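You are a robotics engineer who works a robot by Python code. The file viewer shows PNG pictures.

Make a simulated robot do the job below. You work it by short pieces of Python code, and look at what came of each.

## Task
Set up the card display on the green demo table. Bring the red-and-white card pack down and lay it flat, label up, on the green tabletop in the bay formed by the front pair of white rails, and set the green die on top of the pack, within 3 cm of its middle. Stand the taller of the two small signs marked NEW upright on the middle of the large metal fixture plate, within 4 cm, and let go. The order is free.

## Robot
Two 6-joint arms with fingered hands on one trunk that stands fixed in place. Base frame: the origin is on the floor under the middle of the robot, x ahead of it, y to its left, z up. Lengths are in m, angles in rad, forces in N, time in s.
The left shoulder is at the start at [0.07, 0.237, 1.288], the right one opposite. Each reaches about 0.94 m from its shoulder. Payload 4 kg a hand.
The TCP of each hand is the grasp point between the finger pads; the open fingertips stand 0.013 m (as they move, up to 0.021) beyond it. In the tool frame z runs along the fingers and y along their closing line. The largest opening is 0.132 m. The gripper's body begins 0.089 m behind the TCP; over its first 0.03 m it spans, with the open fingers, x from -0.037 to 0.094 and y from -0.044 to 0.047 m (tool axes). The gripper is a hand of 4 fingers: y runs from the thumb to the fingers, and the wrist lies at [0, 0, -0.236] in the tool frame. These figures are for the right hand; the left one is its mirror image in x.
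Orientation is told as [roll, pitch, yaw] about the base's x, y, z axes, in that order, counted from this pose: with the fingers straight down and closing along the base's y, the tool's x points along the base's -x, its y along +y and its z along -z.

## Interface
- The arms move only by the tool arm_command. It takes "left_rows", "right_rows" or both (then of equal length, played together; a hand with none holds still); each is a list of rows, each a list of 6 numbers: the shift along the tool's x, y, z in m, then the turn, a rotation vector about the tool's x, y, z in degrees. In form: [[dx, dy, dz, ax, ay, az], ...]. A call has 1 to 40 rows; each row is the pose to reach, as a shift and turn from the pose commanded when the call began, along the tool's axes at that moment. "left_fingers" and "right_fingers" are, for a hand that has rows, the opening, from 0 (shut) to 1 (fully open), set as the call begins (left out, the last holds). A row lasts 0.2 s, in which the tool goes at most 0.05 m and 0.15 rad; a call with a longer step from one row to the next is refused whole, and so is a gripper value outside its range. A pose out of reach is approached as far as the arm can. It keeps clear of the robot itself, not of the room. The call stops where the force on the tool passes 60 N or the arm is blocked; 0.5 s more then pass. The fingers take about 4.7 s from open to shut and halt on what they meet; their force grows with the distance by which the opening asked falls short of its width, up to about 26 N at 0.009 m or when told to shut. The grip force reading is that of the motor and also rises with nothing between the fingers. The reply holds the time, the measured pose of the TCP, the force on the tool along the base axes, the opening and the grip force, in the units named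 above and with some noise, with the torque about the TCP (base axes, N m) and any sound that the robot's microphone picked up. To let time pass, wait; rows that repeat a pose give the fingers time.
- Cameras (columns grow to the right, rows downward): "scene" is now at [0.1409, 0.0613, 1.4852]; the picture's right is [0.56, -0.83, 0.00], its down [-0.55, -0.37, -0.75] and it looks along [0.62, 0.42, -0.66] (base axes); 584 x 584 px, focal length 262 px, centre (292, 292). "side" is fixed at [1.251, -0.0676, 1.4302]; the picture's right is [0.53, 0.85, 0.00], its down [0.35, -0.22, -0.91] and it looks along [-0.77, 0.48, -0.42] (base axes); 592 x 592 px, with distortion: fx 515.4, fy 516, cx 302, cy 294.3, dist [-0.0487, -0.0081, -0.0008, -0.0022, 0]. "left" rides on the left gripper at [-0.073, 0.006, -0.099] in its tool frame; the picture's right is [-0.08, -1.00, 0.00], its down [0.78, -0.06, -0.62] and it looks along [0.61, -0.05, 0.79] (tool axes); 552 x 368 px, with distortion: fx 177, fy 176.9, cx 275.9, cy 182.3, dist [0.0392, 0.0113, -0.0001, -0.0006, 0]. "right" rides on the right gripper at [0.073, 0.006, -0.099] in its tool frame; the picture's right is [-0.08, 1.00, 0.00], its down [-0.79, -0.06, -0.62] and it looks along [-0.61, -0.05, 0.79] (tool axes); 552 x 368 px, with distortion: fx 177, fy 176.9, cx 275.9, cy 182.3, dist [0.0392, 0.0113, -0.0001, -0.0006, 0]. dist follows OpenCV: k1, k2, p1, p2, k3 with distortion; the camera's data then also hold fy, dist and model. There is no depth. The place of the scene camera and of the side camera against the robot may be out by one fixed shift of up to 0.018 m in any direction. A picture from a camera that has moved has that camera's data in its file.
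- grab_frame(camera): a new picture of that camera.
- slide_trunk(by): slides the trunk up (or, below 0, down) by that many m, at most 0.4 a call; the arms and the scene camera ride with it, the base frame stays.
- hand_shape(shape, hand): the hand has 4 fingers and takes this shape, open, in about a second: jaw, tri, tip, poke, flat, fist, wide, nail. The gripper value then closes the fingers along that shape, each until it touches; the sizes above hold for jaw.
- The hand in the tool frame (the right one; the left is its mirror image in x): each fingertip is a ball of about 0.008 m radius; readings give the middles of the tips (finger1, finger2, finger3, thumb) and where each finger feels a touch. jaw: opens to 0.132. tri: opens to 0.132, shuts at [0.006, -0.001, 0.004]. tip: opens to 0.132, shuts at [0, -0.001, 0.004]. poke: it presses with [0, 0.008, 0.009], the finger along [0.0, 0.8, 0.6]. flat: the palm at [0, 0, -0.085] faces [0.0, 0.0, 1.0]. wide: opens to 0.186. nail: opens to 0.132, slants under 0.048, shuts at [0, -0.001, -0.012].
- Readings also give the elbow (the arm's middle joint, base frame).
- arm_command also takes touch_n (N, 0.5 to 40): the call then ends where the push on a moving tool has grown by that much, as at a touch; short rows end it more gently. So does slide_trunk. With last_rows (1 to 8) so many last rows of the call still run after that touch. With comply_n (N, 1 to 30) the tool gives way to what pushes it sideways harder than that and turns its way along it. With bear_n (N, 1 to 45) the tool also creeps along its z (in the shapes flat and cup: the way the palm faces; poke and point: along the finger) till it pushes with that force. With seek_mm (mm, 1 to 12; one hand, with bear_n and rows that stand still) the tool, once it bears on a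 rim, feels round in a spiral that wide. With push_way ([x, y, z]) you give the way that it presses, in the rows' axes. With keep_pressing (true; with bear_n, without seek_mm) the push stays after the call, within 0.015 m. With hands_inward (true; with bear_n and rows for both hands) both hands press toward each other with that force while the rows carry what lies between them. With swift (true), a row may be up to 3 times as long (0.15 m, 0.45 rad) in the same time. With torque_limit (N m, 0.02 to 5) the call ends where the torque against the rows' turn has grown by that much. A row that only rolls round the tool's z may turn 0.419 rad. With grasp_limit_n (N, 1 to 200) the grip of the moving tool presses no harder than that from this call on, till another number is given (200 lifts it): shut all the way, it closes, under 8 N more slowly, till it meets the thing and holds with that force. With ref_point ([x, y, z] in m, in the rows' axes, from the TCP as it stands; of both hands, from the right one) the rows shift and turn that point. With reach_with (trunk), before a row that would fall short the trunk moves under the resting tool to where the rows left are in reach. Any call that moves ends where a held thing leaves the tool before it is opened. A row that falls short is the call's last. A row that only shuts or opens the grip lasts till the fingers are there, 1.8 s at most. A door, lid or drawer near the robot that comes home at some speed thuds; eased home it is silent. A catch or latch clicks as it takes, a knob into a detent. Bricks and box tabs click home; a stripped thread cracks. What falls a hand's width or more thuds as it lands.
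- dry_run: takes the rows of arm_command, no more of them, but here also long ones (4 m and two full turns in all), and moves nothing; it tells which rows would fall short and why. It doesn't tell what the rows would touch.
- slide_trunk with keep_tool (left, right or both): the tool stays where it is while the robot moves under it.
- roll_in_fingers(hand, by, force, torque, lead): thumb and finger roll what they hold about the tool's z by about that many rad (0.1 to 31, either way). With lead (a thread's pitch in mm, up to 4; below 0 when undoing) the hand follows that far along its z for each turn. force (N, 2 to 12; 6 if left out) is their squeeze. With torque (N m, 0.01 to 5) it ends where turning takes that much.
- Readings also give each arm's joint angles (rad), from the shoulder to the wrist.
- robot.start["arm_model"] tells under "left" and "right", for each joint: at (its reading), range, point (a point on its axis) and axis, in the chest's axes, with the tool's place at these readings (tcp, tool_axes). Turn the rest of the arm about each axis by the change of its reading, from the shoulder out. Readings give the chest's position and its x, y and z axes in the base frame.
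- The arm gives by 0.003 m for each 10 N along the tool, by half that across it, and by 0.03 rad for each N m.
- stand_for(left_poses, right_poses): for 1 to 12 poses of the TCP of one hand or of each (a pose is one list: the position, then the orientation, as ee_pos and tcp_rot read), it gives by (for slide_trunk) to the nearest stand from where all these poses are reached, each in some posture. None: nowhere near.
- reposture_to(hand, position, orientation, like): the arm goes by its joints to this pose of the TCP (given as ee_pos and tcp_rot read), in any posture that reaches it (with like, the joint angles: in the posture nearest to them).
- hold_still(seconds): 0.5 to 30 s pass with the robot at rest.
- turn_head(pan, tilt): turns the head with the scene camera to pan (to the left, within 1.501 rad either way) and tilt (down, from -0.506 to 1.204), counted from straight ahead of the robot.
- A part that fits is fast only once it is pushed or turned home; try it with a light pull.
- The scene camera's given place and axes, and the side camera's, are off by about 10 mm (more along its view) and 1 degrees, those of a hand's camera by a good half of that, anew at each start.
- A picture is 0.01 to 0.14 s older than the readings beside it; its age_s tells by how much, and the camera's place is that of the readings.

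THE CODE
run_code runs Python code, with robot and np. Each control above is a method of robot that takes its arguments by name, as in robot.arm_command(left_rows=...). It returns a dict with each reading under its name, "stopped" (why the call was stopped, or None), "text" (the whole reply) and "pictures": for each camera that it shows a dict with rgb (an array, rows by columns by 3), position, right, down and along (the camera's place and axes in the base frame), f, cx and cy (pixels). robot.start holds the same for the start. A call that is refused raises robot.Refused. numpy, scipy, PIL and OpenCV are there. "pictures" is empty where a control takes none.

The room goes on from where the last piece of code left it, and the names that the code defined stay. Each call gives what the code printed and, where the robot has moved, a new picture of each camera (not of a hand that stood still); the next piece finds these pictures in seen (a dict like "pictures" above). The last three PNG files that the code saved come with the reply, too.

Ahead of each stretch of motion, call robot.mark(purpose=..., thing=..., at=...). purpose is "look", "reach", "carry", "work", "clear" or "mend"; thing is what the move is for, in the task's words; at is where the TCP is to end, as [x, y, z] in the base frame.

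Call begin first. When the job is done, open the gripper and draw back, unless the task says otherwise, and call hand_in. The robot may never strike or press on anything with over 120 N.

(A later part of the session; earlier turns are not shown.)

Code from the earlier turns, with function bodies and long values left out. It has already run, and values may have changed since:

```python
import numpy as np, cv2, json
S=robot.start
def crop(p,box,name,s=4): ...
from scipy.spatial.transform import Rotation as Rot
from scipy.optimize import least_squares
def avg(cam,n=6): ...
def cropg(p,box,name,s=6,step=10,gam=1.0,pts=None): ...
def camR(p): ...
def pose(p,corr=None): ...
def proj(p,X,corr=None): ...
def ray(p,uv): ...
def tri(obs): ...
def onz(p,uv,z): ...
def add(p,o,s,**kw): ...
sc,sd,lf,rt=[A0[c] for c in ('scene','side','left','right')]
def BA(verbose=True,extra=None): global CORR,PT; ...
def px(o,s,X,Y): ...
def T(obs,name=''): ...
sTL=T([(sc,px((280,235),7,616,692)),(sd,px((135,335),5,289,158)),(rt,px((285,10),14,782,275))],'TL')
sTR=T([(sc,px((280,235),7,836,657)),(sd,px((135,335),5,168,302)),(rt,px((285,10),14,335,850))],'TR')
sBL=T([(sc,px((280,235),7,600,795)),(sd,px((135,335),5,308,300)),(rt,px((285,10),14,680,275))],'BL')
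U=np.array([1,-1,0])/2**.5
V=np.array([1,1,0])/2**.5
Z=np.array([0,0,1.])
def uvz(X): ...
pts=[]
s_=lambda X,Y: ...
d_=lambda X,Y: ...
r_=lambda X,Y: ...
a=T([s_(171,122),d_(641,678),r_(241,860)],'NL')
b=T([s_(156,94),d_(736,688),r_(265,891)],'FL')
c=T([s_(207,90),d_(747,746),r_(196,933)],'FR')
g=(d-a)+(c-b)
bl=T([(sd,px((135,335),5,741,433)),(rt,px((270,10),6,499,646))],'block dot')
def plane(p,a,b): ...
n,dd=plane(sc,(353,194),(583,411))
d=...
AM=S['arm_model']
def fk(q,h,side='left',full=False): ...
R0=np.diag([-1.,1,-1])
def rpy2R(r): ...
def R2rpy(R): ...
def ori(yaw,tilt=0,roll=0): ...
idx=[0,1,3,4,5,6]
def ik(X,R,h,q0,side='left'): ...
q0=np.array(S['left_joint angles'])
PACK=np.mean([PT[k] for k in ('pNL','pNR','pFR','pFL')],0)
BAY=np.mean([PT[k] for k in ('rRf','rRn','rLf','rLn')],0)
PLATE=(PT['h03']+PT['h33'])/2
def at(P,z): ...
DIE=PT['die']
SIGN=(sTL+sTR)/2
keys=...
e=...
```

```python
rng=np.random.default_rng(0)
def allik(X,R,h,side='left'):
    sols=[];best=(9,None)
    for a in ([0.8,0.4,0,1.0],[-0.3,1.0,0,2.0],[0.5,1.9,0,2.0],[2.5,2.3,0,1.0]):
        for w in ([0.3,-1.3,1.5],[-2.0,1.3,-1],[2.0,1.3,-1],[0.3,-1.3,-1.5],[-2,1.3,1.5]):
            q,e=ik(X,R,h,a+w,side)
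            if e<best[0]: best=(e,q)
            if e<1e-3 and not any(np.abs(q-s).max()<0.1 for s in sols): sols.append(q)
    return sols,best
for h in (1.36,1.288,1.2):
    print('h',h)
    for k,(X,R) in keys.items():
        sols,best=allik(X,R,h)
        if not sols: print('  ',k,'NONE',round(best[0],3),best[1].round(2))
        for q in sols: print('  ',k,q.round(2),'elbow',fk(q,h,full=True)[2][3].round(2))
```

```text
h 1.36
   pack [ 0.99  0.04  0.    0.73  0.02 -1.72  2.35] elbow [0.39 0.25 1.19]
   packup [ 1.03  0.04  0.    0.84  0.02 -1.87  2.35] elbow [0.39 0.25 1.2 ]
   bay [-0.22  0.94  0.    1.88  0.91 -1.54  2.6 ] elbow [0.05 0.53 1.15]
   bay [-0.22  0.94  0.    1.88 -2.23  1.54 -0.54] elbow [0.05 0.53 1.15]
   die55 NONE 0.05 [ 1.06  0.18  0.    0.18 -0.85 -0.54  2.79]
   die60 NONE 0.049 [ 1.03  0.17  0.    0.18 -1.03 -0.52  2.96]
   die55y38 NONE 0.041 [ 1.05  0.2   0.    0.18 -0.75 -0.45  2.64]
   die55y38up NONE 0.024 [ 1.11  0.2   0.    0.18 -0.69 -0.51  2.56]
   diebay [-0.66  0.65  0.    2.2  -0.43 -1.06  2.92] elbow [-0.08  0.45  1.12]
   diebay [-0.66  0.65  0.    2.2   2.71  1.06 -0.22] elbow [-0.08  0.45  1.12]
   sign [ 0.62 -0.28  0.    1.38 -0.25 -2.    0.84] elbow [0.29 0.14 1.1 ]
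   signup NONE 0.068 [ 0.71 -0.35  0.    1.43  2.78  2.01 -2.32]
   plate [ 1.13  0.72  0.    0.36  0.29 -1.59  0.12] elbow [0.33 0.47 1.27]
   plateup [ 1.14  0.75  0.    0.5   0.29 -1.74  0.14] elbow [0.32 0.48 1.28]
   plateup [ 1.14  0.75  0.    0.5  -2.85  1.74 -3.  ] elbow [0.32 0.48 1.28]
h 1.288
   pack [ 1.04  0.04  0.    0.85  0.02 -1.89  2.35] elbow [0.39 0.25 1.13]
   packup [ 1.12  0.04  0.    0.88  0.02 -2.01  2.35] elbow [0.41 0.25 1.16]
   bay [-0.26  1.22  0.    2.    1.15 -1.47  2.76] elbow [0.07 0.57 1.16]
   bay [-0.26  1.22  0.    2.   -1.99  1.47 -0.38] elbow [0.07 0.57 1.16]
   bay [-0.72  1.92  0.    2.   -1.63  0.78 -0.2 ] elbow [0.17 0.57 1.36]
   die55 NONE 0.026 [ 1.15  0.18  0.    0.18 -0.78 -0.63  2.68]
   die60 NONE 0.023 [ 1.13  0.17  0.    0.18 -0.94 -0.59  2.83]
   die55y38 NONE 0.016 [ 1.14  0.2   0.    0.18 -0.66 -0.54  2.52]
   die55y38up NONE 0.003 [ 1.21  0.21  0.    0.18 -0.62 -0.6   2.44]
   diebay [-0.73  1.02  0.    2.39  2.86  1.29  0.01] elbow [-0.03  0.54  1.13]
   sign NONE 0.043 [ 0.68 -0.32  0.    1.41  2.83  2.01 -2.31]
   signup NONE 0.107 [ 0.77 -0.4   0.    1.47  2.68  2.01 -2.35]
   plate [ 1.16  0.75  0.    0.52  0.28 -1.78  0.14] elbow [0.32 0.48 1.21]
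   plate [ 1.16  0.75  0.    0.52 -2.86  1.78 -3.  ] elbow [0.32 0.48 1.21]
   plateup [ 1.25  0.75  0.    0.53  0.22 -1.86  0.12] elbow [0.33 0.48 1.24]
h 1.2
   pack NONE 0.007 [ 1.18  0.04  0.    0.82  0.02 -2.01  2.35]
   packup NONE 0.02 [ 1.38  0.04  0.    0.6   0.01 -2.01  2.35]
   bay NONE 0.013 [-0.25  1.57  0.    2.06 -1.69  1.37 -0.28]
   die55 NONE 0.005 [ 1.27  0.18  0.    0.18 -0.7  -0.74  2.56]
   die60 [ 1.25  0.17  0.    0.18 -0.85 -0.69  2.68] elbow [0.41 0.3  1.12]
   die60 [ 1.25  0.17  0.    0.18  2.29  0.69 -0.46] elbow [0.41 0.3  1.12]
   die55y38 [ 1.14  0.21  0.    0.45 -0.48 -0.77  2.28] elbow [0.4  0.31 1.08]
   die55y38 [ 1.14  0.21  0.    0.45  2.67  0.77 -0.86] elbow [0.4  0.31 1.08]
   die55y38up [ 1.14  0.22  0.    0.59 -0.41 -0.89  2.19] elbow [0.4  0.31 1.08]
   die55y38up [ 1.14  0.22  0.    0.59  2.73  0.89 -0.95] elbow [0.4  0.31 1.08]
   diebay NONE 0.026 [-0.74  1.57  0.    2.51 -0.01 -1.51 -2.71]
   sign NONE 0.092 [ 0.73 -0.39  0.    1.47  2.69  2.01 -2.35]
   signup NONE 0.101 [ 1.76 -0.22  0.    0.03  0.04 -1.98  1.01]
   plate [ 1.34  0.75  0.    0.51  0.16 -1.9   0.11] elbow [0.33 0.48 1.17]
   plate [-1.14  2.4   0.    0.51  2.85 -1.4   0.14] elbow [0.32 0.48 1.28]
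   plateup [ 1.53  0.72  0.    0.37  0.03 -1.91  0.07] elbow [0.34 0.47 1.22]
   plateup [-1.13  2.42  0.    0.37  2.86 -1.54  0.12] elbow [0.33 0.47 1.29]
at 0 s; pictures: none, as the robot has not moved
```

```python
BAYP=-0.054*U+0.635*V
def show(k,X,R,h,qi=[0.8,0.4,0,1.0,0.1,-1.3,1.5]):
    q,e=ik(X,R,h,qi); P=fk(q,h,full=True)[2]
    print('  ',k,q.round(2),round(e,4),'elbow',P[3].round(2),'wrist',P[5].round(3)); return q
for h in (1.288,1.2):
    print('h',h)
    for t in (30,40,50):
        show(f'sign t{t}',at(SIGN,.965),ori(-45,t),h); show(f'  up',at(SIGN,1.07),ori(-45,t),h)
        show(f'  mid',np.array([.58,.35,1.08]),ori(-45,t),h)
        for y in (-45,-35):
            show(f'  plate y{y}',at(PLATE,1.006),ori(y,t),h); show(f'  plateup',at(PLATE,1.07),ori(y,t),h)
    show('bay',at(BAYP,.88),ori(45),h,[0,1,0,2,1,-1.4,2.6])
    for y in (20,-5,-30,-50): show(f'diebay {y}',at(BAYP,.91),ori(y,55),h,[0,1,0,2,0,-1.4,1.5])
for h in (1.2,1.17):
  for y in (45,42,40):
    for t in (54,57,60): show(f'die h{h} y{y} t{t}',at(DIE,.92)-0.01*ori(y,t)[:,2],ori(y,t),h,[1.1,.2,0,.6,-.5,-.8,2.3])
```

```text
h 1.288
   sign t30 [ 0.43 -0.13  0.    1.82  0.24 -1.85  0.93] 0.0 elbow [0.25 0.19 0.98] wrist [0.533 0.196 1.17 ]
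     up [ 0.6  -0.13  0.    1.87  0.29 -2.01  1.02] 0.0207 elbow [0.3  0.19 1.01] wrist [0.534 0.2   1.258]
     mid [ 0.52  0.74  0.    1.85  1.15 -1.82  1.17] 0.0 elbow [0.23 0.48 1.07] wrist [0.496 0.434 1.285]
     plate y-45 [ 1.08  0.91  0.    0.41  0.91 -1.66  0.02] 0.0 elbow [0.28 0.52 1.21] wrist [0.506 0.776 1.211]
     plateup [ 1.15  0.93  0.    0.5   0.88 -1.77  0.09] 0.0 elbow [0.28 0.52 1.23] wrist [0.506 0.776 1.275]
     plate y-35 [ 0.82  0.97  0.    0.71  1.11 -1.6   0.33] 0.0 elbow [0.24 0.53 1.17] wrist [0.492 0.76  1.211]
     plateup [ 0.92  0.99  0.    0.76  1.07 -1.71  0.39] 0.0 elbow [0.25 0.54 1.19] wrist [0.492 0.76  1.275]
   sign t40 [ 0.34 -0.06  0.    1.88  0.42 -1.69  0.96] 0.0 elbow [0.22 0.22 0.96] wrist [0.509 0.22  1.146]
     up [ 0.54 -0.06  0.    1.96  0.44 -1.93  1.08] 0.0 elbow [0.28 0.21 1.  ] wrist [0.509 0.22  1.251]
     mid [ 0.37  0.91  0.    1.89  1.35 -1.49  1.16] 0.0 elbow [0.18 0.52 1.09] wrist [0.473 0.457 1.261]
     plate y-45 [ 1.18  0.93  0.    0.18  1.   -1.6  -0.13] 0.0022 elbow [0.28 0.52 1.24] wrist [0.48  0.798 1.187]
     plateup [ 1.16  0.96  0.    0.38  1.04 -1.73  0.02] 0.0 elbow [0.27 0.53 1.24] wrist [0.482 0.8   1.251]
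     plate y-35 [ 0.73  1.01  0.    0.7   1.36 -1.51  0.27] 0.0 elbow [0.22 0.54 1.17] wrist [0.465 0.78  1.187]
     plateup [ 0.81  1.05  0.    0.76  1.34 -1.61  0.36] 0.0 elbow [0.22 0.55 1.19] wrist [0.465 0.78  1.251]
   sign t50 [ 0.25  0.01  0.    1.92  0.59 -1.49  0.95] 0.0 elbow [0.19 0.24 0.95] wrist [0.489 0.241 1.117]
     up [ 0.43  0.02  0.    2.02  0.6  -1.72  1.11] 0.0 elbow [0.25 0.24 0.98] wrist [0.489 0.241 1.222]
     mid [ 0.2   1.08  0.    1.91  1.55 -1.13  1.08] 0.0 elbow [0.13 0.55 1.13] wrist [0.452 0.478 1.232]
     plate y-45 [ 1.1   0.96  0.    0.18  1.24 -1.61 -0.18] 0.0098 elbow [0.27 0.53 1.22] wrist [0.454 0.81  1.16 ]
     plateup [ 1.25  0.98  0.    0.18  1.13 -1.69 -0.12] 0.0029 elbow [0.27 0.53 1.25] wrist [0.459 0.818 1.222]
     plate y-35 [ 0.67  1.03  0.    0.64  1.6  -1.45  0.16] 0.0 elbow [0.21 0.54 1.16] wrist [0.441 0.796 1.158]
     plateup [ 0.71  1.09  0.    0.74  1.6  -1.51  0.29] 0.0 elbow [0.2  0.55 1.18] wrist [0.441 0.796 1.222]
   bay [-0.16  1.14  0.    1.9   1.11 -1.56  2.66] 0.0 elbow [0.08 0.56 1.14] wrist [0.411 0.487 1.116]
   diebay 20 [-0.71  1.07  0.    2.27 -0.25 -1.02  3.  ] 0.0451 elbow [-0.02  0.55  1.14] wrist [0.257 0.378 1.027]
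   diebay -5 [-0.77  1.27  0.    2.09 -0.28 -0.52  3.  ] 0.085 elbow [0.02 0.58 1.19] wrist [0.271 0.443 1.003]
   diebay -30 [-0.99  1.57  0.    1.64  0.65  0.56  2.09] 0.07 elbow [0.09 0.59 1.26] wrist [0.276 0.602 0.976]
   diebay -50 [-0.68  1.45  0.    1.48  2.86 -0.85 -0.4 ] 0.0424 elbow [0.07 0.59 1.23] wrist [0.323 0.654 1.016]
h 1.2
   sign t30 [ 0.57 -0.13  0.    1.87  0.27 -2.01  1.  ] 0.0118 elbow [0.29 0.19 0.92] wrist [0.533 0.198 1.16 ]
     up [ 0.73 -0.06  0.    1.85  0.44 -2.01  1.12] 0.0625 elbow [0.33 0.22 0.95] wrist [0.54  0.22  1.227]
     mid [ 0.74  0.72  0.    1.83  1.2  -2.01  1.24] 0.0013 elbow [0.28 0.47 1.02] wrist [0.495 0.434 1.284]
     plate y-45 [ 1.2   0.93  0.    0.5   0.84 -1.81  0.1 ] 0.0 elbow [0.28 0.52 1.15] wrist [0.506 0.776 1.211]
     plateup [ 1.42  0.91  0.    0.42  0.68 -1.88  0.1 ] 0.0 elbow [0.29 0.52 1.2 ] wrist [0.506 0.776 1.275]
     plate y-35 [ 0.98  0.99  0.    0.76  1.03 -1.76  0.4 ] 0.0 elbow [0.25 0.54 1.12] wrist [0.492 0.76  1.211]
     plateup [ 1.17  0.97  0.    0.72  0.9  -1.87  0.4 ] 0.0 elbow [0.27 0.53 1.15] wrist [0.492 0.76  1.275]
   sign t40 [ 0.5  -0.06  0.    1.96  0.43 -1.89  1.06] 0.0 elbow [0.27 0.21 0.9 ] wrist [0.509 0.22  1.146]
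     up [ 0.7  -0.02  0.    1.96  0.54 -2.01  1.19] 0.0212 elbow [0.32 0.23 0.95] wrist [0.511 0.231 1.234]
     mid [ 0.6   0.89  0.    1.88  1.39 -1.69  1.25] 0.0 elbow [0.22 0.52 1.03] wrist [0.473 0.457 1.261]
     plate y-45 [ 1.2   0.97  0.    0.4   1.02 -1.77  0.05] 0.0 elbow [0.27 0.53 1.16] wrist [0.482 0.8   1.187]
     plateup [ 1.4   0.96  0.    0.35  0.87 -1.84  0.07] 0.0 elbow [0.28 0.53 1.2 ] wrist [0.482 0.8   1.251]
     plate y-35 [ 0.86  1.05  0.    0.77  1.31 -1.65  0.38] 0.0 elbow [0.22 0.55 1.11] wrist [0.465 0.78  1.187]
     plateup [ 1.04  1.04  0.    0.76  1.2  -1.77  0.42] 0.0 elbow [0.24 0.55 1.14] wrist [0.465 0.78  1.251]
   sign t50 [ 0.4   0.02  0.    2.01  0.59 -1.69  1.08] 0.0 elbow [0.24 0.24 0.88] wrist [0.489 0.241 1.117]
     up [ 0.64  0.02  0.    2.04  0.63 -1.9   1.24] 0.0 elbow [0.31 0.24 0.93] wrist [0.489 0.241 1.222]
     mid [ 0.41  1.1   0.    1.92  1.6  -1.3   1.2 ] 0.0 elbow [0.16 0.56 1.06] wrist [0.452 0.478 1.232]
     plate y-45 [ 1.31  0.98  0.    0.18  1.09 -1.72 -0.09] 0.0014 elbow [0.27 0.53 1.18] wrist [0.46  0.819 1.158]
     plateup [ 1.47  0.99  0.    0.18  0.97 -1.79 -0.03] 0.0007 elbow [0.27 0.54 1.21] wrist [0.461 0.82  1.222]
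     plate y-35 [ 0.75  1.1   0.    0.76  1.58 -1.54  0.32] 0.0 elbow [0.2  0.56 1.1 ] wrist [0.441 0.796 1.158]
     plateup [ 0.9   1.11  0.    0.77  1.48 -1.65  0.4 ] 0.0 elbow [0.21 0.56 1.13] wrist [0.441 0.796 1.222]
   bay [-0.24  1.57  0.    1.99  1.47 -1.36  2.78] 0.0042 elbow [0.1  0.59 1.19] wrist [0.416 0.486 1.116]
   diebay 20 [-0.59  1.22  0.    2.46 -0.09 -1.32  3.  ] 0.0758 elbow [0.03 0.57 1.08] wrist [0.274 0.343 1.018]
   diebay -5 [-0.69  1.41  0.    2.32 -0.13 -0.88  3.  ] 0.1298 elbow [0.06 0.59 1.14] wrist [0.287 0.384 0.988]
   diebay -30 [-0.58  1.5   0.    1.53  2.86 -0.68 -0.09] 0.1327 elbow [0.08 0.59 1.16] wrist [0.365 0.639 0.973]
   diebay -50 [-0.57  1.55  0.    1.41  2.86 -1.04 -0.27] 0.0872 elbow [0.09 0.59 1.18] wrist [0.371 0.68  0.997]
   die h1.2 y45 t54 [ 1.24  0.18  0.    0.27 -0.65 -0.81  2.5 ] 0.0 elbow [0.41 0.3  1.12] wrist [0.748 0.358 1.065]
   die h1.2 y45 t57 [ 1.16  0.17  0.    0.4  -0.67 -0.82  2.5 ] 0.0 elbow [0.41 0.3  1.09] wrist [0.742 0.353 1.054]
   die h1.2 y45 t60 [ 1.11  0.17  0.    0.47 -0.72 -0.81  2.54] 0.0 elbow [0.4  0.3  1.07] wrist [0.738 0.348 1.043]
   die h1.2 y42 t54 [ 1.15  0.19  0.    0.45 -0.54 -0.84  2.36] 0.0 elbow [0.4  0.3  1.09] wrist [0.74  0.366 1.065]
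   die h1.2 y42 t57 [ 1.1   0.19  0.    0.52 -0.58 -0.83  2.39] 0.0 elbow [0.4  0.3  1.07] wrist [0.735 0.361 1.054]
   die h1.2 y42 t60 [ 1.05  0.18  0.    0.57 -0.63 -0.81  2.43] 0.0 elbow [0.39 0.3  1.05] wrist [0.73  0.356 1.043]
   die h1.2 y40 t54 [ 1.12  0.2   0.    0.51 -0.48 -0.85  2.3 ] 0.0 elbow [0.4  0.31 1.07] wrist [0.736 0.371 1.065]
   die h1.2 y40 t57 [ 1.07  0.2   0.    0.57 -0.52 -0.83  2.33] 0.0 elbow [0.39 0.31 1.06] wrist [0.73  0.366 1.054]
   die h1.2 y40 t60 [ 1.03  0.19  0.    0.62 -0.57 -0.8   2.37] 0.0 elbow [0.39 0.31 1.05] wrist [0.725 0.362 1.043]
   die h1.17 y45 t54 [ 1.2   0.18  0.    0.44 -0.58 -0.91  2.4 ] 0.0 elbow [0.41 0.3  1.07] wrist [0.748 0.358 1.065]
   die h1.17 y45 t57 [ 1.14  0.17  0.    0.52 -0.61 -0.9   2.42] 0.0 elbow [0.4  0.3  1.05] wrist [0.742 0.353 1.054]
   die h1.17 y45 t60 [ 1.1   0.17  0.    0.57 -0.66 -0.88  2.45] 0.0 elbow [0.4  0.3  1.04] wrist [0.738 0.348 1.043]
   die h1.17 y42 t54 [ 1.15  0.19  0.    0.54 -0.5  -0.92  2.3 ] 0.0 elbow [0.4  0.31 1.05] wrist [0.74  0.366 1.065]
   die h1.17 y42 t57 [ 1.1   0.19  0.    0.61 -0.53 -0.9   2.33] 0.0 elbow [0.4  0.3  1.04] wrist [0.735 0.361 1.054]
   die h1.17 y42 t60 [ 1.06  0.19  0.    0.65 -0.58 -0.87  2.36] 0.0 elbow [0.39 0.3  1.02] wrist [0.73  0.356 1.043]
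   die h1.17 y40 t54 [ 1.12  0.21  0.    0.59 -0.45 -0.92  2.25] 0.0 elbow [0.4  0.31 1.05] wrist [0.736 0.371 1.065]
   die h1.17 y40 t57 [ 1.07  0.2   0.    0.65 -0.48 -0.9   2.27] 0.0 elbow [0.39 0.31 1.03] wrist [0.73  0.366 1.054]
   die h1.17 y40 t60 [ 1.03  0.2   0.    0.7  -0.53 -0.87  2.31] 0.0 elbow [0.39 0.31 1.02] wrist [0.725 0.362 1.043]
at 0 s; pictures: none, as the robot has not moved
```

```python
for h in (1.2,1.288,1.37):
    print('h',h)
    for y in (-70,-48,-25,0,20,42,60,80,100,132):
        sols,best=allik(at(BAYP,.912),ori(y,55),h)
        if not sols: print('  ',y,'NONE',round(best[0],3),best[1].round(2))
        for q in sols:
            if q[5]<0 or len(sols)==1: print('  ',y,q.round(2),'elbow',fk(q,h,full=True)[2][3].round(2))
```

```text
h 1.2
   -70 NONE 0.04 [-0.5   1.57  0.    1.39 -0.41  1.27  2.79]
   -48 NONE 0.093 [-0.61  1.57  0.    1.41 -0.21  1.01  2.84]
   -25 NONE 0.14 [-0.8   1.57  0.    1.6   0.37  0.55  2.49]
   0 NONE 0.117 [-0.86  1.57  0.    2.35  2.78  1.01  0.26]
   20 NONE 0.07 [-0.77  1.57  0.    2.46 -0.14 -1.31 -2.84]
   42 NONE 0.016 [-0.66  1.57  0.    2.49  0.08 -1.54 -2.72]
   60 [-0.26  0.78  0.    2.44 -0.2  -1.85  2.89] elbow [0.03 0.49 0.95]
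   60 [-0.85  2.36  0.    2.44  0.59 -1.46 -1.86] elbow [0.28 0.49 1.34]
   80 NONE 0.001 [-0.02  0.38  0.    2.28  2.51  2.01 -0.49]
   100 NONE 0.036 [ 0.11  0.16  0.    2.07  2.13  2.01 -0.42]
   132 NONE 0.064 [-0.87  2.57  0.    1.85  1.91 -1.29 -1.81]
h 1.288
   -70 [-0.72  1.57  0.    1.44  2.86 -1.06 -0.55] elbow [0.09 0.59 1.27]
   -48 NONE 0.044 [-0.85  1.57  0.    1.5   0.05  0.81  2.51]
   -25 NONE 0.076 [-1.02  1.57  0.    1.71  0.95  0.51  1.84]
   0 NONE 0.063 [-1.07  1.57  0.    2.11  2.36  0.79  0.65]
   20 NONE 0.027 [-1.    1.57  0.    2.28  2.74  1.09  0.52]
   42 [-1.15  2.16  0.    2.33  0.04 -1.45 -1.97] elbow [0.26 0.53 1.34]
   60 [-0.36  0.54  0.    2.27 -0.42 -1.57  2.83] elbow [-0.01  0.42  0.99]
   80 [-0.14  0.3   0.    2.13 -0.67 -1.79  2.81] elbow [0.05 0.34 0.94]
   100 [ 0.05  0.23  0.    1.93 -0.81 -2.    2.94] elbow [0.12 0.32 0.94]
   132 NONE 0.081 [-1.06  2.57  0.    1.78  1.87 -1.13 -1.76]
h 1.37
   -70 [-0.24  1.05  0.    1.24  2.16 -1.32 -0.31] elbow [0.06 0.55 1.19]
   -48 [-0.71  1.3   0.    1.51  2.77 -0.71 -0.43] elbow [0.03 0.58 1.28]
   -25 NONE 0.01 [-1.1   1.57  0.    1.74  1.1   0.48  1.66]
   0 NONE 0.002 [-1.14  1.57  0.    1.98  2.17  0.66  0.86]
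   20 [-0.8   1.03  0.    2.09  2.72  0.74  0.04] elbow [-0.04  0.54  1.22]
   42 [-0.56  0.63  0.    2.12 -0.41 -1.09  2.91] elbow [-0.06  0.45  1.11]
   60 [-0.38  0.38  0.    2.06 -0.56 -1.34  2.87] elbow [-0.03  0.37  1.05]
   80 [-0.19  0.23  0.    1.93 -0.73 -1.59  2.95] elbow [0.04 0.32 1.02]
   100 [ 0.01  0.18  0.    1.74  2.35  1.84 -0.03] elbow [0.1  0.3  1.02]
   132 NONE 0.052 [0.3  0.22 0.   1.25 2.45 2.01 0.41]
at 0 s; pictures: none, as the robot has not moved
```

```python
Rs=ori(-45.4,36)
GS=at(SIGN,.960)
PRE=GS-0.11*Rs[:,2]
qpre=show('pre',PRE,ori(-45.4,40),1.2876)
show('pre36',PRE,Rs,1.2876)
show('g',GS,Rs,1.2876)
for s in np.linspace(0,1,11):
    X,R,P=fk(q0+(qpre-q0)*s,1.2876,full=True); 
    a=np.array(S['left_ee_pos']); d=(PRE-a)/np.linalg.norm(PRE-a); w=X-a
    print(round(s,1),X.round(3),'wrist',P[5].round(2),'elbow',P[3].round(2),np.linalg.norm(w-d*np.clip(w@d,0,np.linalg.norm(PRE-a))).round(3))
for q in [(300,407),(380,389),(200,428)]: print('edge',uvz(onz(sc,q,0.86)))
print(robot.stand_for(left_poses=[list(GS)+list(R2rpy(Rs)),list(at(PLATE,1.0))+list(R2rpy(ori(-42,36))),list(at(PACK,.975))+list(R2rpy(ori(46.5)))]))
print(robot.stand_for(left_poses=[list(at(DIE,.92)-0.008*ori(43,56)[:,2])+list(R2rpy(ori(43,56))),list(at(-0.03*U+0.64*V,.91))+list(R2rpy(ori(56,56)))]))
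```

```text
pre [ 0.4   0.14  0.    2.11  0.66 -1.89  1.17] 0.0 elbow [0.24 0.29 0.97] wrist [0.464 0.267 1.23 ]
   pre36 [ 0.44  0.1   0.    2.08  0.58 -1.99  1.15] 0.0 elbow [0.25 0.27 0.98] wrist [0.474 0.257 1.24 ]
   g [ 0.37 -0.09  0.    1.85  0.35 -1.75  0.94] 0.0 elbow [0.23 0.21 0.97] wrist [0.519 0.211 1.151]
0.0 [0.373 0.486 1.248] wrist [0.37 0.49 1.48] elbow [0.07 0.59 1.36] 0.001
0.1 [0.442 0.377 1.243] wrist [0.39 0.49 1.45] elbow [0.09 0.59 1.31] 0.056
0.2 [0.49  0.289 1.296] wrist [0.41 0.48 1.41] elbow [0.12 0.59 1.26] 0.149
0.3 [0.527 0.256 1.376] wrist [0.42 0.47 1.37] elbow [0.14 0.58 1.21] 0.242
0.4 [0.565 0.281 1.44 ] wrist [0.43 0.45 1.34] elbow [0.16 0.56 1.16] 0.303
0.5 [0.61  0.337 1.452] wrist [0.44 0.43 1.31] elbow [0.18 0.53 1.11] 0.322
0.6 [0.658 0.385 1.401] wrist [0.45 0.4  1.28] elbow [0.2  0.49 1.07] 0.309
0.7 [0.691 0.39  1.302] wrist [0.46 0.37 1.26] elbow [0.21 0.45 1.04] 0.275
0.8 [0.693 0.341 1.19 ] wrist [0.46 0.34 1.25] elbow [0.23 0.4  1.01] 0.215
0.9 [0.652 0.252 1.099] wrist [0.47 0.3  1.24] elbow [0.23 0.34 0.99] 0.12
1.0 [0.571 0.158 1.049] wrist [0.46 0.27 1.23] elbow [0.24 0.29 0.97] 0.0
edge [0.1288 0.43   0.86  ]
edge [0.3363 0.4357 0.86  ]
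edge [-0.1031  0.4269  0.86  ]
{'stopped': None, 'text': 'by: None', 'by': None, 'pictures': {}}
{'stopped': None, 'text': 'by: None', 'by': None, 'pictures': {}}
at 0 s; pictures: scene, side
```

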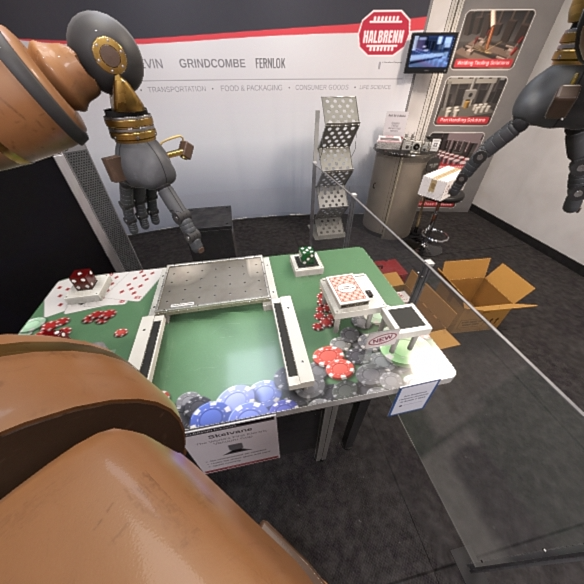

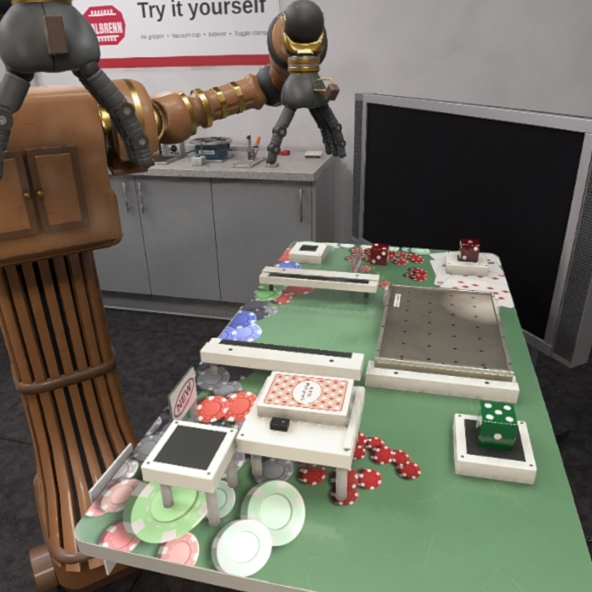

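```python
def P6(X,R): return [float(v) for v in list(X)+list(R2rpy(R))]
BAYP=-0.035*U+0.64*V
tests={'sign':(GS,Rs),'sign45':(GS,ori(-45,45)),'plate-42':(at(PLATE,1.0),ori(-42,36)),'plate-30':(at(PLATE,1.0),ori(-30,36)),'pack':(at(PACK,.975),ori(46.5)),'bay':(at(BAYP,.88),ori(45)),
'die':(at(DIE,.92)-0.008*ori(43,56)[:,2],ori(43,56)),'die38':(at(DIE,.92)-0.008*ori(38,58)[:,2],ori(38,58)),'diebay':(at(BAYP,.91),ori(56,56)),'diebay70':(at(BAYP,.91),ori(70,56))}
for k,(X,R) in tests.items(): print(k,robot.stand_for(left_poses=[P6(X,R)])['text'])
CUR=[np.array(S['left_ee_pos']),rpy2R(S['left_tcp_rot'])]
def torows(poses,cur=None):
    X0,R_=cur or CUR
    return [[float(v) for v in np.r_[R_.T@(X-X0),np.degrees(Rot.from_matrix(R_.T@R).as_rotvec())]] for X,R in poses]
r=robot.dry_run(left_rows=torows([(np.array([.5,.3,1.12]),ori(-30,30)),(PRE,ori(-45.4,40)),(GS,ori(-45.4,38)),(GS+0.08*Z,ori(-45.4,38)),(np.array([.55,.35,1.06]),ori(-42,38)),(at(PLATE,1.05),ori(-38,38)),(at(PLATE,1.0),ori(-38,38))]))
print(r)
```

```text
sign by: 0.0
sign45 by: 0.0
plate-42 by: None
plate-30 by: -0.1
pack by: 0.0
bay by: 0.0
die by: None
die38 by: None
diebay by: 0.0
diebay70 by: 0.0
{'stopped': None, 'text': 'left hand would fall short: row 2, 3, 4, 5, 6, 7 (row 2: joint 2 at its end (1 is at the shoulder); short by 0.117 m and 0.209 rad; another posture of the arm reaches the last pose; with reach_with the robot looks for a place from which the rows are in reach)\nleft fingertips at the last pose, as now bent (base frame): [[0.651, 0.737, 1.01], [0.637, 0.748, 0.996], [0.622, 0.759, 0.982], [0.544, 0.63, 0.997]]', 'left hand would fall short': 'row 2, 3, 4, 5, 6, 7 (row 2: joint 2 at its end (1 is at the shoulder); short by 0.117 m and 0.209 rad; another posture of the arm reaches the last pose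; with reach_with the robot looks for a place from which the rows are in reach)', 'left fingertips at the last pose, as now bent (base frame)': [[0.651, 0.737, 1.01], [0.637, 0.748, 0.996], [0.622, 0.759, 0.982], [0.544, 0.63, 0.997]], 'pictures': {}}
at 0 s; pictures: scene, side
```

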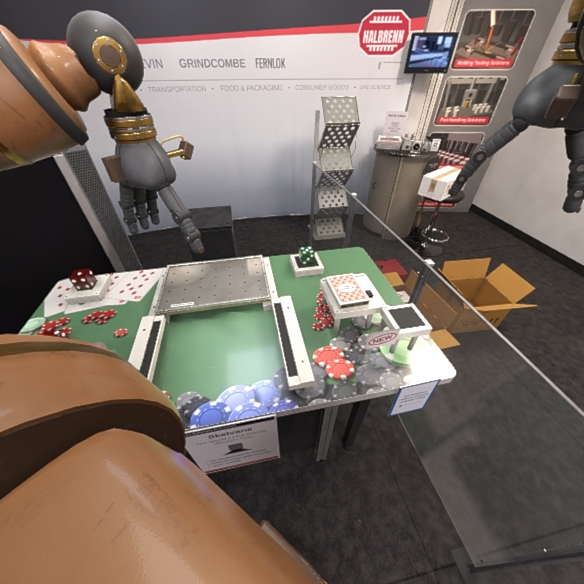

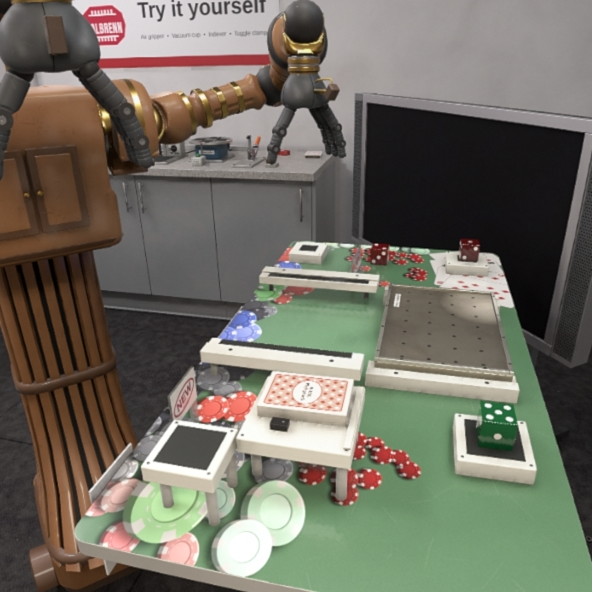

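```python
def dr(poses):
    r=robot.dry_run(left_rows=torows(poses)); return r['text'].split('\n')[0]
for y,t in ((45,56),(43,56),(40,58),(35,58),(30,60),(45,66)):
    X=at(DIE,.92)-0.008*ori(y,t)[:,2]; W=X-0.236*ori(y,t)[:,2]
    print('die',y,t,np.hypot(W[0]-.0696,W[1]-.2365).round(3),robot.stand_for(left_poses=[P6(X,ori(y,t))])['text'],dr([(X,ori(y,t))]))
for y,t in ((-45,36),(-42,36),(-38,36),(-34,36)):
    X=at(PLATE,1.0); W=X-0.236*ori(y,t)[:,2]
    print('plate',y,t,np.hypot(W[0]-.0696,W[1]-.2365).round(3),robot.stand_for(left_poses=[P6(X,ori(y,t))])['text'],dr([(X,ori(y,t))]))
```

```text
die 45 56 0.686 by: None left hand would fall short: row 1 (row 1: joint 2 at its end (1 is at the shoulder); short by 0.285 m and 0.593 rad; the last pose is in reach with the trunk moved by -0.1 m; with reach_with the robot looks for a place from which the rows are in reach)
die 43 56 0.683 by: None left hand would fall short: row 1 (row 1: joint 2 at its end (1 is at the shoulder); short by 0.28 m and 0.559 rad; the last pose is in reach with the trunk moved by -0.1 m; with reach_with the robot looks for a place from which the rows are in reach)
die 40 58 0.673 by: None left hand would fall short: row 1 (row 1: joint 2 at its end (1 is at the shoulder); short by 0.269 m and 0.541 rad; the last pose is in reach with the trunk moved by -0.05 m; with reach_with the robot looks for a place from which the rows are in reach)
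die 35 58 0.665 by: -0.2 left hand would fall short: row 1 (row 1: joint 2 at its end (1 is at the shoulder); short by 0.256 m and 0.506 rad; the last pose is in reach with the trunk moved by -0.05 m; with reach_with the robot looks for a place from which the rows are in reach)
die 30 60 0.655 by: -0.2 left hand would fall short: row 1 (row 1: joint 2 at its end (1 is at the shoulder); short by 0.241 m and 0.471 rad; another posture of the arm reaches the last pose; with reach_with the robot looks for a place from which the rows are in reach)
die 45 66 0.67 by: None left hand would fall short: row 1 (row 1: joint 2 at its end (1 is at the shoulder); short by 0.28 m and 0.628 rad; the last pose is in reach with the trunk moved by -0.05 m; with reach_with the robot looks for a place from which the rows are in reach)
plate -45 36 0.696 by: None left hand would fall short: row 1 (row 1: joint 5 at its end (1 is at the shoulder); short by 0.37 m and 0.96 rad; another posture of the arm reaches the last pose; with reach_with the robot looks for a place from which the rows are in reach)
plate -42 36 0.689 by: None left hand would fall short: row 1 (row 1: joint 5 at its end (1 is at the shoulder); short by 0.37 m and 0.925 rad; another posture of the arm reaches the last pose; with reach_with the robot looks for a place from which the rows are in reach)
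plate -38 36 0.679 by: None left hand would fall short: row 1 (row 1: joint 5 at its end (1 is at the shoulder); short by 0.37 m and 0.855 rad; another posture of the arm reaches the last pose; with reach_with the robot looks for a place from which the rows are in reach)
plate -34 36 0.67 by: None left hand would fall short: row 1 (row 1: joint 5 at its end (1 is at the shoulder); short by 0.37 m and 0.82 rad; another posture of the arm reaches the last pose; with reach_with the robot looks for a place from which the rows are in reach)
at 0 s; pictures: scene, side
```

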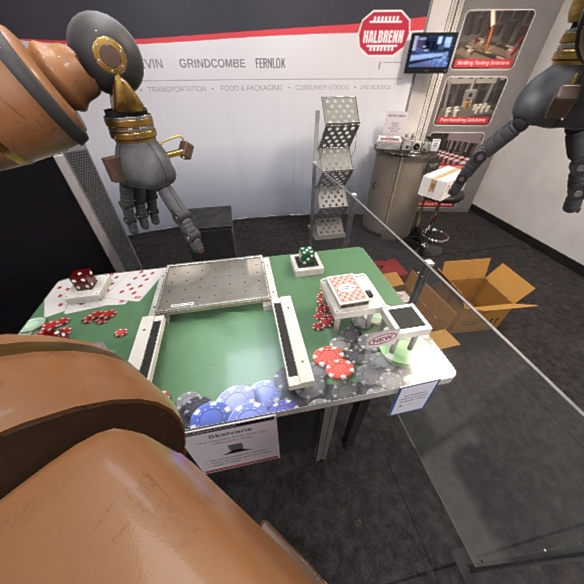

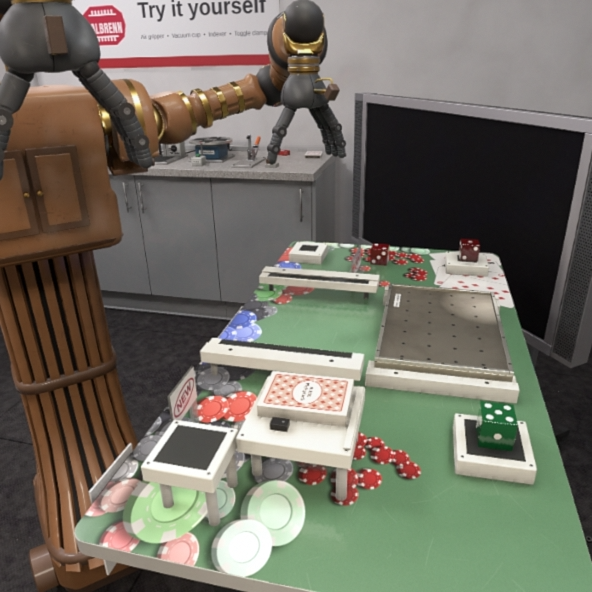

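```python
PRE=GS-0.125*U+0.15*Z
Rpre=ori(-45.4,44)
qpre=show('pre',PRE,Rpre,1.2876)
def rep(r):
    global LAST
    LAST=r
    print('stopped',r['stopped'],'| t',r.get('clock'))
    for k in r:
        if (k.startswith('left') or k in ('chest position',) or 'sound' in k): print('  ',k,r[k])
robot.mark(purpose='reach',thing='the taller NEW sign',at=[float(v) for v in GS])
try:
    r=robot.reposture_to(hand='left',position=[float(v) for v in PRE],orientation=[float(v) for v in R2rpy(Rpre)],like=[float(v) for v in qpre])
    print(r['text']); LAST=r; CUR=[PRE.copy(),Rpre.copy()]
except robot.Refused as e: print('refused',e)
```

```text
pre [ 0.4   0.52  0.    2.27  1.05 -1.76  1.45] 0.0 elbow [0.22 0.42 1.01] wrist [0.413 0.318 1.28 ]
refused it found no way there; nothing moved
at 0 s; pictures: scene, side
```

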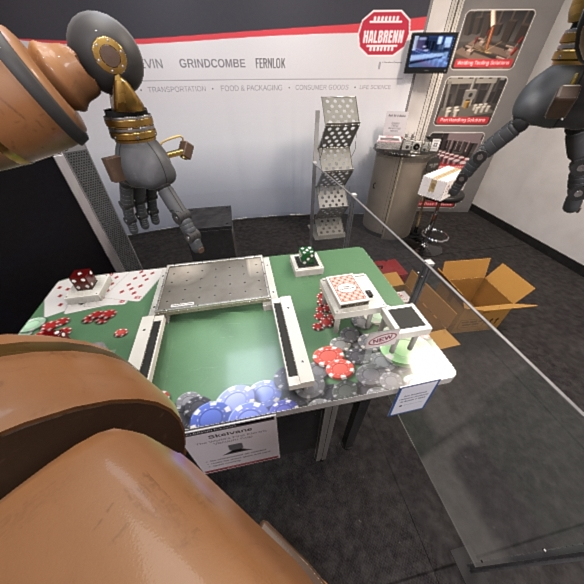

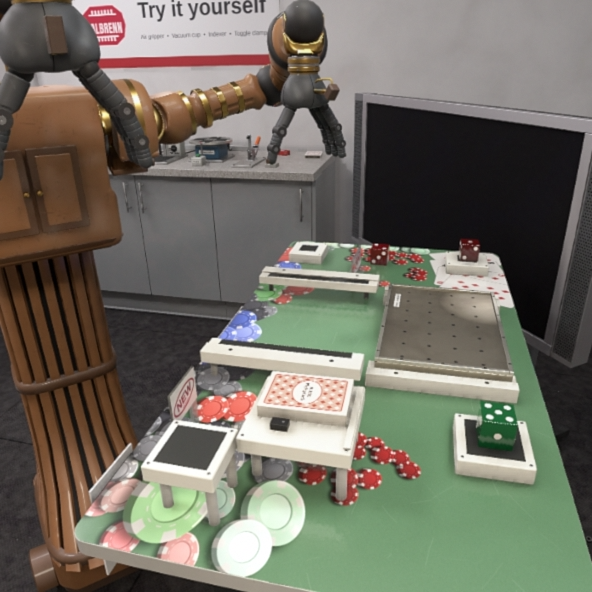

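```python
from scipy.optimize import minimize
H=1.2876
qg=ik(GS-0.07*U+0.07*Z,ori(-45.4,38),H,[0.4,0.1,0,2,.6,-1.8,1.1])[0]; print(qg.round(2))
def pathstats(qa,qb,n=13):
    F=[fk(qa+(qb-qa)*s,H) for s in np.linspace(0,1,n)]
    Xs=np.array([f[0] for f in F]); a,b=Xs[0],Xs[-1]; L=np.linalg.norm(b-a); d=(b-a)/L
    w=Xs-a; dev=np.linalg.norm(w-np.outer(np.clip(w@d,0,L),d),axis=1).max()
    return np.linalg.norm(np.diff(Xs,axis=0),axis=1).sum(),dev,min(a[2],b[2])-Xs[:,2].min(),Xs
def cost(x):
    q=np.array([x[0],x[1],0,x[2],x[3],x[4],0.8])
    L,dev,sink,Xs=pathstats(q0,q,9); Xg,Rg=fk(qg,H); X,R=fk(q,H)
    ang=np.arccos(np.clip(R[:,2]@Rg[:,2],-1,1))
    return L+np.linalg.norm(X-Xg)+0.1*ang+20*max(0,dev-0.15)+20*max(0,sink-0.02)+20*max(0,1.12-X[2])
res=[]
for i in range(5):
    x0=np.array([0,1.2,2.0,0.5,-0.5])+rng.normal(size=5)*[.3,.1,.2,.6,.1]
    s=minimize(cost,x0,method='Powell',bounds=[(-1,2),(0.3,1.3),(0.5,2.4),(-2,2.5),(-1.8,-0.4)],options=dict(maxfev=1200))
    q=np.array([s.x[0],s.x[1],0,*s.x[2:],0.8]); X,R=fk(q,H); res.append((s.fun,q))
    print(round(s.fun,3),q.round(2),X.round(3),R[:,2].round(2),np.round(pathstats(q0,q)[:3],3))
```

```text
[ 0.37  0.14  0.    2.1   0.63 -1.89  1.14]
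1.049 [ 0.36  1.19  0.    2.4   0.83 -0.67  0.8 ] [0.565 0.25  1.346] [ 0.9  -0.44  0.01] [0.63  0.151 0.006]
code17:18: OptimizeWarning: Initial guess is not within the specified bounds
  s=minimize(cost,x0,method='Powell',bounds=[(-1,2),(0.3,1.3),(0.5,2.4),(-2,2.5),(-1.8,-0.4)],options=dict(maxfev=1200))
1.08 [ 0.27  0.3   0.    2.32  0.59 -0.62  0.8 ] [0.605 0.194 1.311] [ 0.87 -0.37  0.34] [0.672 0.152 0.02 ]
0.916 [ 0.12  1.3   0.    2.4   0.54 -0.4   0.8 ] [0.562 0.244 1.298] [ 0.87 -0.49  0.04] [0.541 0.129 0.013]
1.18 [ 0.66  1.3   0.    2.4   1.16 -0.85  0.8 ] [0.526 0.252 1.424] [ 0.89 -0.46 -0.05] [0.69  0.149 0.   ]
1.381 [ 0.81  0.39  0.    1.93  0.3  -0.59  0.8 ] [0.699 0.321 1.503] [ 0.85 -0.08  0.52] [0.713 0.15  0.002]
at 0 s; pictures: none, as the robot has not moved
```

```python
out=[]
for X in ([.53,.22,1.13],[.55,.25,1.14],[.53,.26,1.16],[.56,.22,1.17],[.53,.22,1.18]):
  for y in (-45,-35):
    for t in (60,70,80,88):
        X=np.array(X); q,e=ik(X,ori(y,t),H,[0,0.8,0,2.2,1,-1,1])
        if e<1e-3:
            L,dev,sink,Xs=pathstats(q0,q); print(X,y,t,q.round(2),round(L,2),round(dev,3),round(sink,3),'dR',np.min(np.linalg.norm(Xs-[.666,.085,1.33],axis=1)).round(2))
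```

```text
[0.53 0.22 1.13] -45 60 [ 0.14  0.99  0.    2.3   1.32 -1.02  1.46] 0.82 0.268 0.0 dR 0.22
[0.53 0.22 1.13] -45 70 [-0.05  1.15  0.    2.3   1.4  -0.6   1.38] 0.74 0.235 0.0 dR 0.2
[0.53 0.22 1.13] -45 80 [-0.18  1.17  0.    2.28  1.6  -0.32  1.11] 0.72 0.224 0.0 dR 0.21
[0.53 0.22 1.13] -45 88 [-0.22  1.07  0.    2.24  1.98 -0.26  0.64] 0.78 0.236 0.0 dR 0.23
[0.53 0.22 1.13] -35 60 [ 0.13  0.91  0.    2.4   1.04 -1.1   1.72] 0.79 0.261 0.0 dR 0.21
[0.53 0.22 1.13] -35 70 [-0.07  1.09  0.    2.41  0.96 -0.67  1.8 ] 0.68 0.217 0.0 dR 0.19
[0.53 0.22 1.13] -35 80 [-0.21  1.1   0.    2.39  0.79 -0.37  1.88] 0.6 0.182 0.0 dR 0.2
[0.53 0.22 1.13] -35 88 [-0.26  1.    0.    2.35  0.81 -0.22  1.73] 0.59 0.174 0.0 dR 0.21
[0.55 0.25 1.14] -45 60 [ 0.18  1.06  0.    2.2   1.44 -0.98  1.38] 0.83 0.274 0.0 dR 0.24
[0.55 0.25 1.14] -45 70 [-0.02  1.23  0.    2.21  1.61 -0.56  1.23] 0.76 0.246 0.0 dR 0.23
[0.55 0.25 1.14] -45 80 [-0.15  1.26  0.    2.18  1.96 -0.3   0.82] 0.78 0.247 0.0 dR 0.24
[0.55 0.25 1.14] -45 88 [-0.19  1.16  0.    2.15  2.34 -0.27  0.35] 0.84 0.257 0.0 dR 0.26
[0.55 0.25 1.14] -35 60 [ 0.15  1.04  0.    2.31  1.17 -0.99  1.67] 0.78 0.263 0.0 dR 0.22
[0.55 0.25 1.14] -35 70 [-0.07  1.25  0.    2.32  1.09 -0.52  1.78] 0.67 0.219 0.0 dR 0.2
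[0.55 0.25 1.14] -35 80 [-0.22  1.29  0.    2.3   0.8  -0.21  2.  ] 0.57 0.178 0.0 dR 0.2
[0.55 0.25 1.14] -35 88 [-0.25  1.16  0.    2.27  0.85 -0.1   1.82] 0.57 0.177 0.0 dR 0.21
[0.53 0.26 1.16] -45 60 [-0.03  1.57  0.    2.25  1.74 -0.51  1.35] 0.75 0.249 0.0 dR 0.21
[0.56 0.22 1.17] -45 60 [ 0.36  0.81  0.    2.22  1.29 -1.27  1.45] 0.88 0.286 0.0 dR 0.22
[0.56 0.22 1.17] -45 70 [ 0.19  0.95  0.    2.23  1.38 -0.89  1.38] 0.8 0.253 0.0 dR 0.22
[0.56 0.22 1.17] -45 80 [ 0.05  1.01  0.    2.22  1.5  -0.58  1.23] 0.76 0.23 0.0 dR 0.21
[0.56 0.22 1.17] -45 88 [-0.02  0.97  0.    2.2   1.68 -0.43  0.98] 0.76 0.226 0.0 dR 0.22
[0.56 0.22 1.17] -35 60 [ 0.35  0.74  0.    2.32  1.06 -1.33  1.65] 0.86 0.279 0.0 dR 0.21
[0.56 0.22 1.17] -35 70 [ 0.17  0.89  0.    2.34  1.06 -0.94  1.67] 0.76 0.241 0.0 dR 0.2
[0.56 0.22 1.17] -35 80 [ 0.02  0.96  0.    2.34  1.   -0.6   1.67] 0.68 0.208 0.0 dR 0.19
[0.56 0.22 1.17] -35 88 [-0.06  0.92  0.    2.32  1.   -0.41  1.59] 0.65 0.192 0.0 dR 0.2
[0.53 0.22 1.18] -45 60 [ 0.29  1.01  0.    2.31  1.38 -1.12  1.54] 0.83 0.273 0.0 dR 0.21
[0.53 0.22 1.18] -45 70 [ 0.05  1.27  0.    2.33  1.46 -0.59  1.49] 0.72 0.229 0.0 dR 0.2
[0.53 0.22 1.18] -45 80 [-0.17  1.46  0.    2.32  1.7  -0.13  1.24] 0.68 0.212 0.0 dR 0.2
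[0.53 0.22 1.18] -45 88 [-0.21  1.33  0.    2.3   2.39 -0.09  0.43] 0.81 0.248 0.0 dR 0.22
[0.53 0.22 1.18] -35 60 [ 0.29  0.93  0.    2.41  1.13 -1.21  1.78] 0.81 0.267 0.0 dR 0.2
[0.53 0.22 1.18] -35 70 [ 0.05  1.21  0.    2.44  1.03 -0.7   1.92] 0.67 0.211 0.0 dR 0.19
[0.53 0.22 1.18] -35 80 [-0.16  1.38  0.    2.43  0.49 -0.31  2.42] 0.52 0.137 0.0 dR 0.19
[0.53 0.22 1.18] -35 88 [-0.23  1.26  0.    2.41  0.15 -0.21  2.62] 0.47 0.106 0.0 dR 0.21
at 0 s; pictures: none, as the robot has not moved
```

```python
from scipy.spatial.transform import Slerp
from scipy.interpolate import PchipInterpolator
def path(way,cur=None,step=0.035,ang=0.11,ease=True,nmin=2):
    """smooth path through (X,R) waypoints, from the commanded pose"""
    W=[tuple(cur or CUR)]+list(way)
    Xs=np.array([w[0] for w in W]); Rs_=Rot.from_matrix([w[1] for w in W])
    seg=[max(np.linalg.norm(Xs[i+1]-Xs[i])/step,(Rs_[i].inv()*Rs_[i+1]).magnitude()/ang,1e-3) for i in range(len(W)-1)]
    s=np.r_[0,np.cumsum(seg)]; fx=PchipInterpolator(s,Xs); fr=Slerp(s,Rs_)
    n=max(nmin,int(np.ceil(s[-1]))+(2 if ease else 0))
    w=np.ones(n)
    if ease and n>=5: w[0]=w[-1]=0.35; w[1]=w[-2]=0.7
    ss=np.minimum(np.cumsum(w)/w.sum()*s[-1],s[-1])
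    return [(fx(t),fr(t).as_matrix()) for t in ss]
def track(poses,q,h,every=3):
    rg=np.array(AM['left']['range'])[idx]; worst=0;jump=0;mar=9
    for i,(X,R) in enumerate(poses):
        qn,e=ik(X,R,h,q); jump=max(jump,np.abs(qn-q).max()); q=qn; worst=max(worst,e)
        mar=min(mar,(q[idx]-rg[:,0]).min(),(rg[:,1]-q[idx]).min())
        if every and (i%every==0 or i==len(poses)-1):
            P=fk(q,h,full=True)[2]; print('   ',i,X.round(3),q.round(2),round(e,4),'el',P[3].round(2),'wr',P[5].round(2))
    print('n',len(poses),'err',round(worst,4),'jump',round(jump,2),'margin',round(mar,2)); return q,worst
Rs=ori(-45.4,36)
PRE2=(GS-0.045*U+0.07*Z,ori(-45.4,37))
robot.mark(purpose='reach',thing='the taller NEW sign',at=[float(v) for v in GS])
for X,y,t in (([.53,.22,1.13],-35,70),([.535,.22,1.13],-33,77),([.535,.22,1.16],-33,80)):
    X=np.array(X);R=ori(y,t)
    q,e=ik(X,R,H,[0,0.8,0,2.2,1,-1,1]); print(q.round(2),np.round(pathstats(q0,q)[:3],3))
    qe,w=track(path([PRE2],cur=(X,R)),q,H,0); print(qe.round(2))
    if w>1e-3: continue
    try:
        r=robot.reposture_to(hand='left',position=[float(v) for v in X],orientation=[float(v) for v in R2rpy(R)],like=[float(v) for v in q])
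        print(r['text']); LAST=r; CUR=[X.copy(),R.copy()]; break
    except robot.Refused as e: print('refused',e)
```

```text
[-0.07  1.09  0.    2.41  0.96 -0.67  1.8 ] [0.677 0.217 0.   ]
n 8 err 0.0 jump 0.27 margin 0.09
[ 0.42  0.04  0.    2.04  0.52 -1.92  1.09]
clock: 5.8
left_ee_pos: [0.5293, 0.2205, 1.1302]
left_tcp_rot: [0.003, -1.22, -0.613]
left_contact_force: [-0.7, 0.3, -0.6]
left_wrist_torque: [-0.01, 0.0, -0.04]
left_gripper_width: 0.1318
left_grasp_force: 0.1
left_shape: jaw
left_fingertips: [[-0.023, 0.074, 0.0042], [-0.0007, 0.074, 0.005], [0.0228, 0.0745, 0.0049], [0.0003, -0.0758, 0.0036]]
left_joint angles: [-0.072, 1.1, 0.0, 2.414, 0.949, -0.663, 1.815]
left_elbow: [0.089, 0.5589, 1.1228]
right_ee_pos: [0.6673, 0.01, 1.3256]
right_tcp_rot: [0.0, 0.0, 0.002]
right_contact_force: [-0.7, 0.1, 0.7]
right_wrist_torque: [0.03, -0.02, -0.03]
right_gripper_width: 0.132
right_grasp_force: 0.0
right_shape: jaw
right_fingertips: [[0.0229, 0.0741, 0.006], [0.0, 0.0746, 0.0048], [-0.0222, 0.0743, 0.0044], [-0.0006, -0.0755, 0.0038]]
right_joint angles: [1.977, -0.36, 0.0, 0.051, 0.154, -2.0, -1.175]
right_elbow: [0.3665, -0.1122, 1.4486]
trunk travel left (down, up): [-0.77, 0.17]
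chest position: [0.0004, 0.0005, 1.2878]
chest axes: [[1.0, 0.0007, -0.0007], [-0.0007, 1.0, 0.0], [0.0007, 0.0, 1.0]]
head pan, tilt: [0.593, 0.717]
at 6 s; pictures: scene, left, side
```

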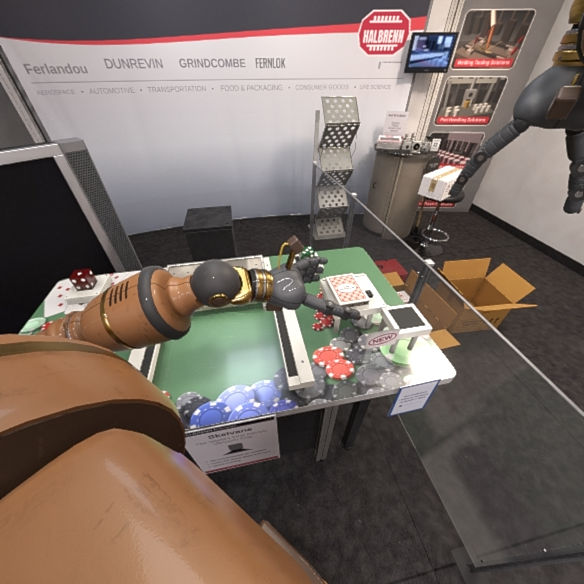

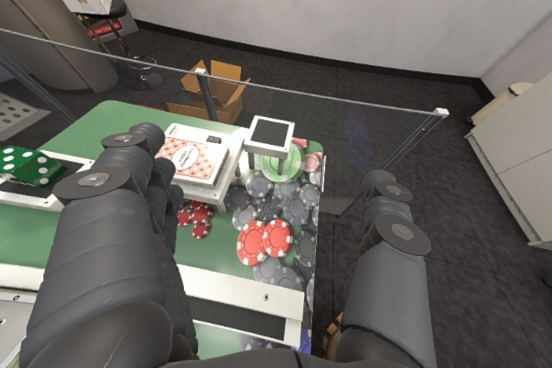

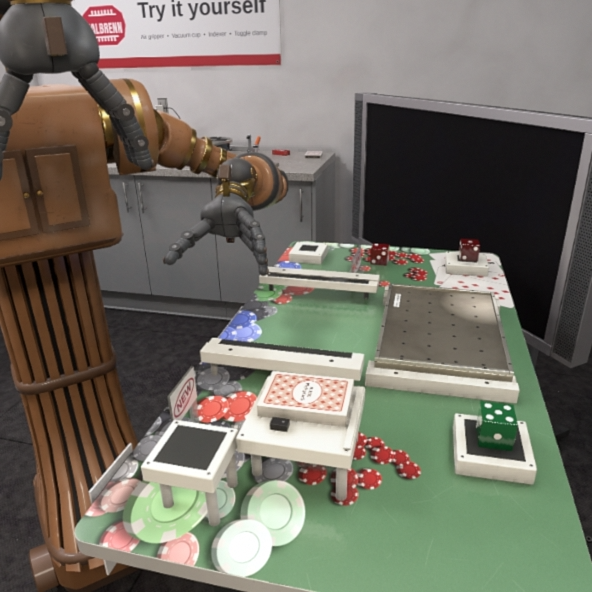

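```python
L1=avg('left')
names=[k for k in PT]
cropg(L1,(150,105,330,245),'a.png',6,pts=proj(L1,np.array([PT[k] for k in names]+[sTL,sTR,sBL])))
cropg(L1,(225,105,315,235),'b.png',8)
cropg(L1,(0,130,320,330),'c.png',4,pts=proj(L1,np.array([PT[k] for k in names])))
print(dr([PRE2,(GS,Rs),(GS+0.05*Z,Rs),(GS-0.1*U+0.09*Z,Rs),(np.array([.55,.42,1.05]),ori(-43,36)),(at(PLATE,1.04),ori(-42,36)),(at(PLATE,1.0),ori(-42,36)),(at(PLATE,1.08),ori(-42,36)),(at(PACK,1.03),ori(46.5,3)),(at(PACK,.975),ori(46.5))]))
```

```text
left hand would fall short: row 9 (row 9: joint 5 at its end (1 is at the shoulder); short by 0.095 m and 0.349 rad; another posture of the arm reaches the last pose; with reach_with the robot looks for a place from which the rows are in reach)
at 6 s; pictures: scene, side, a.png, b.png, c.png
```

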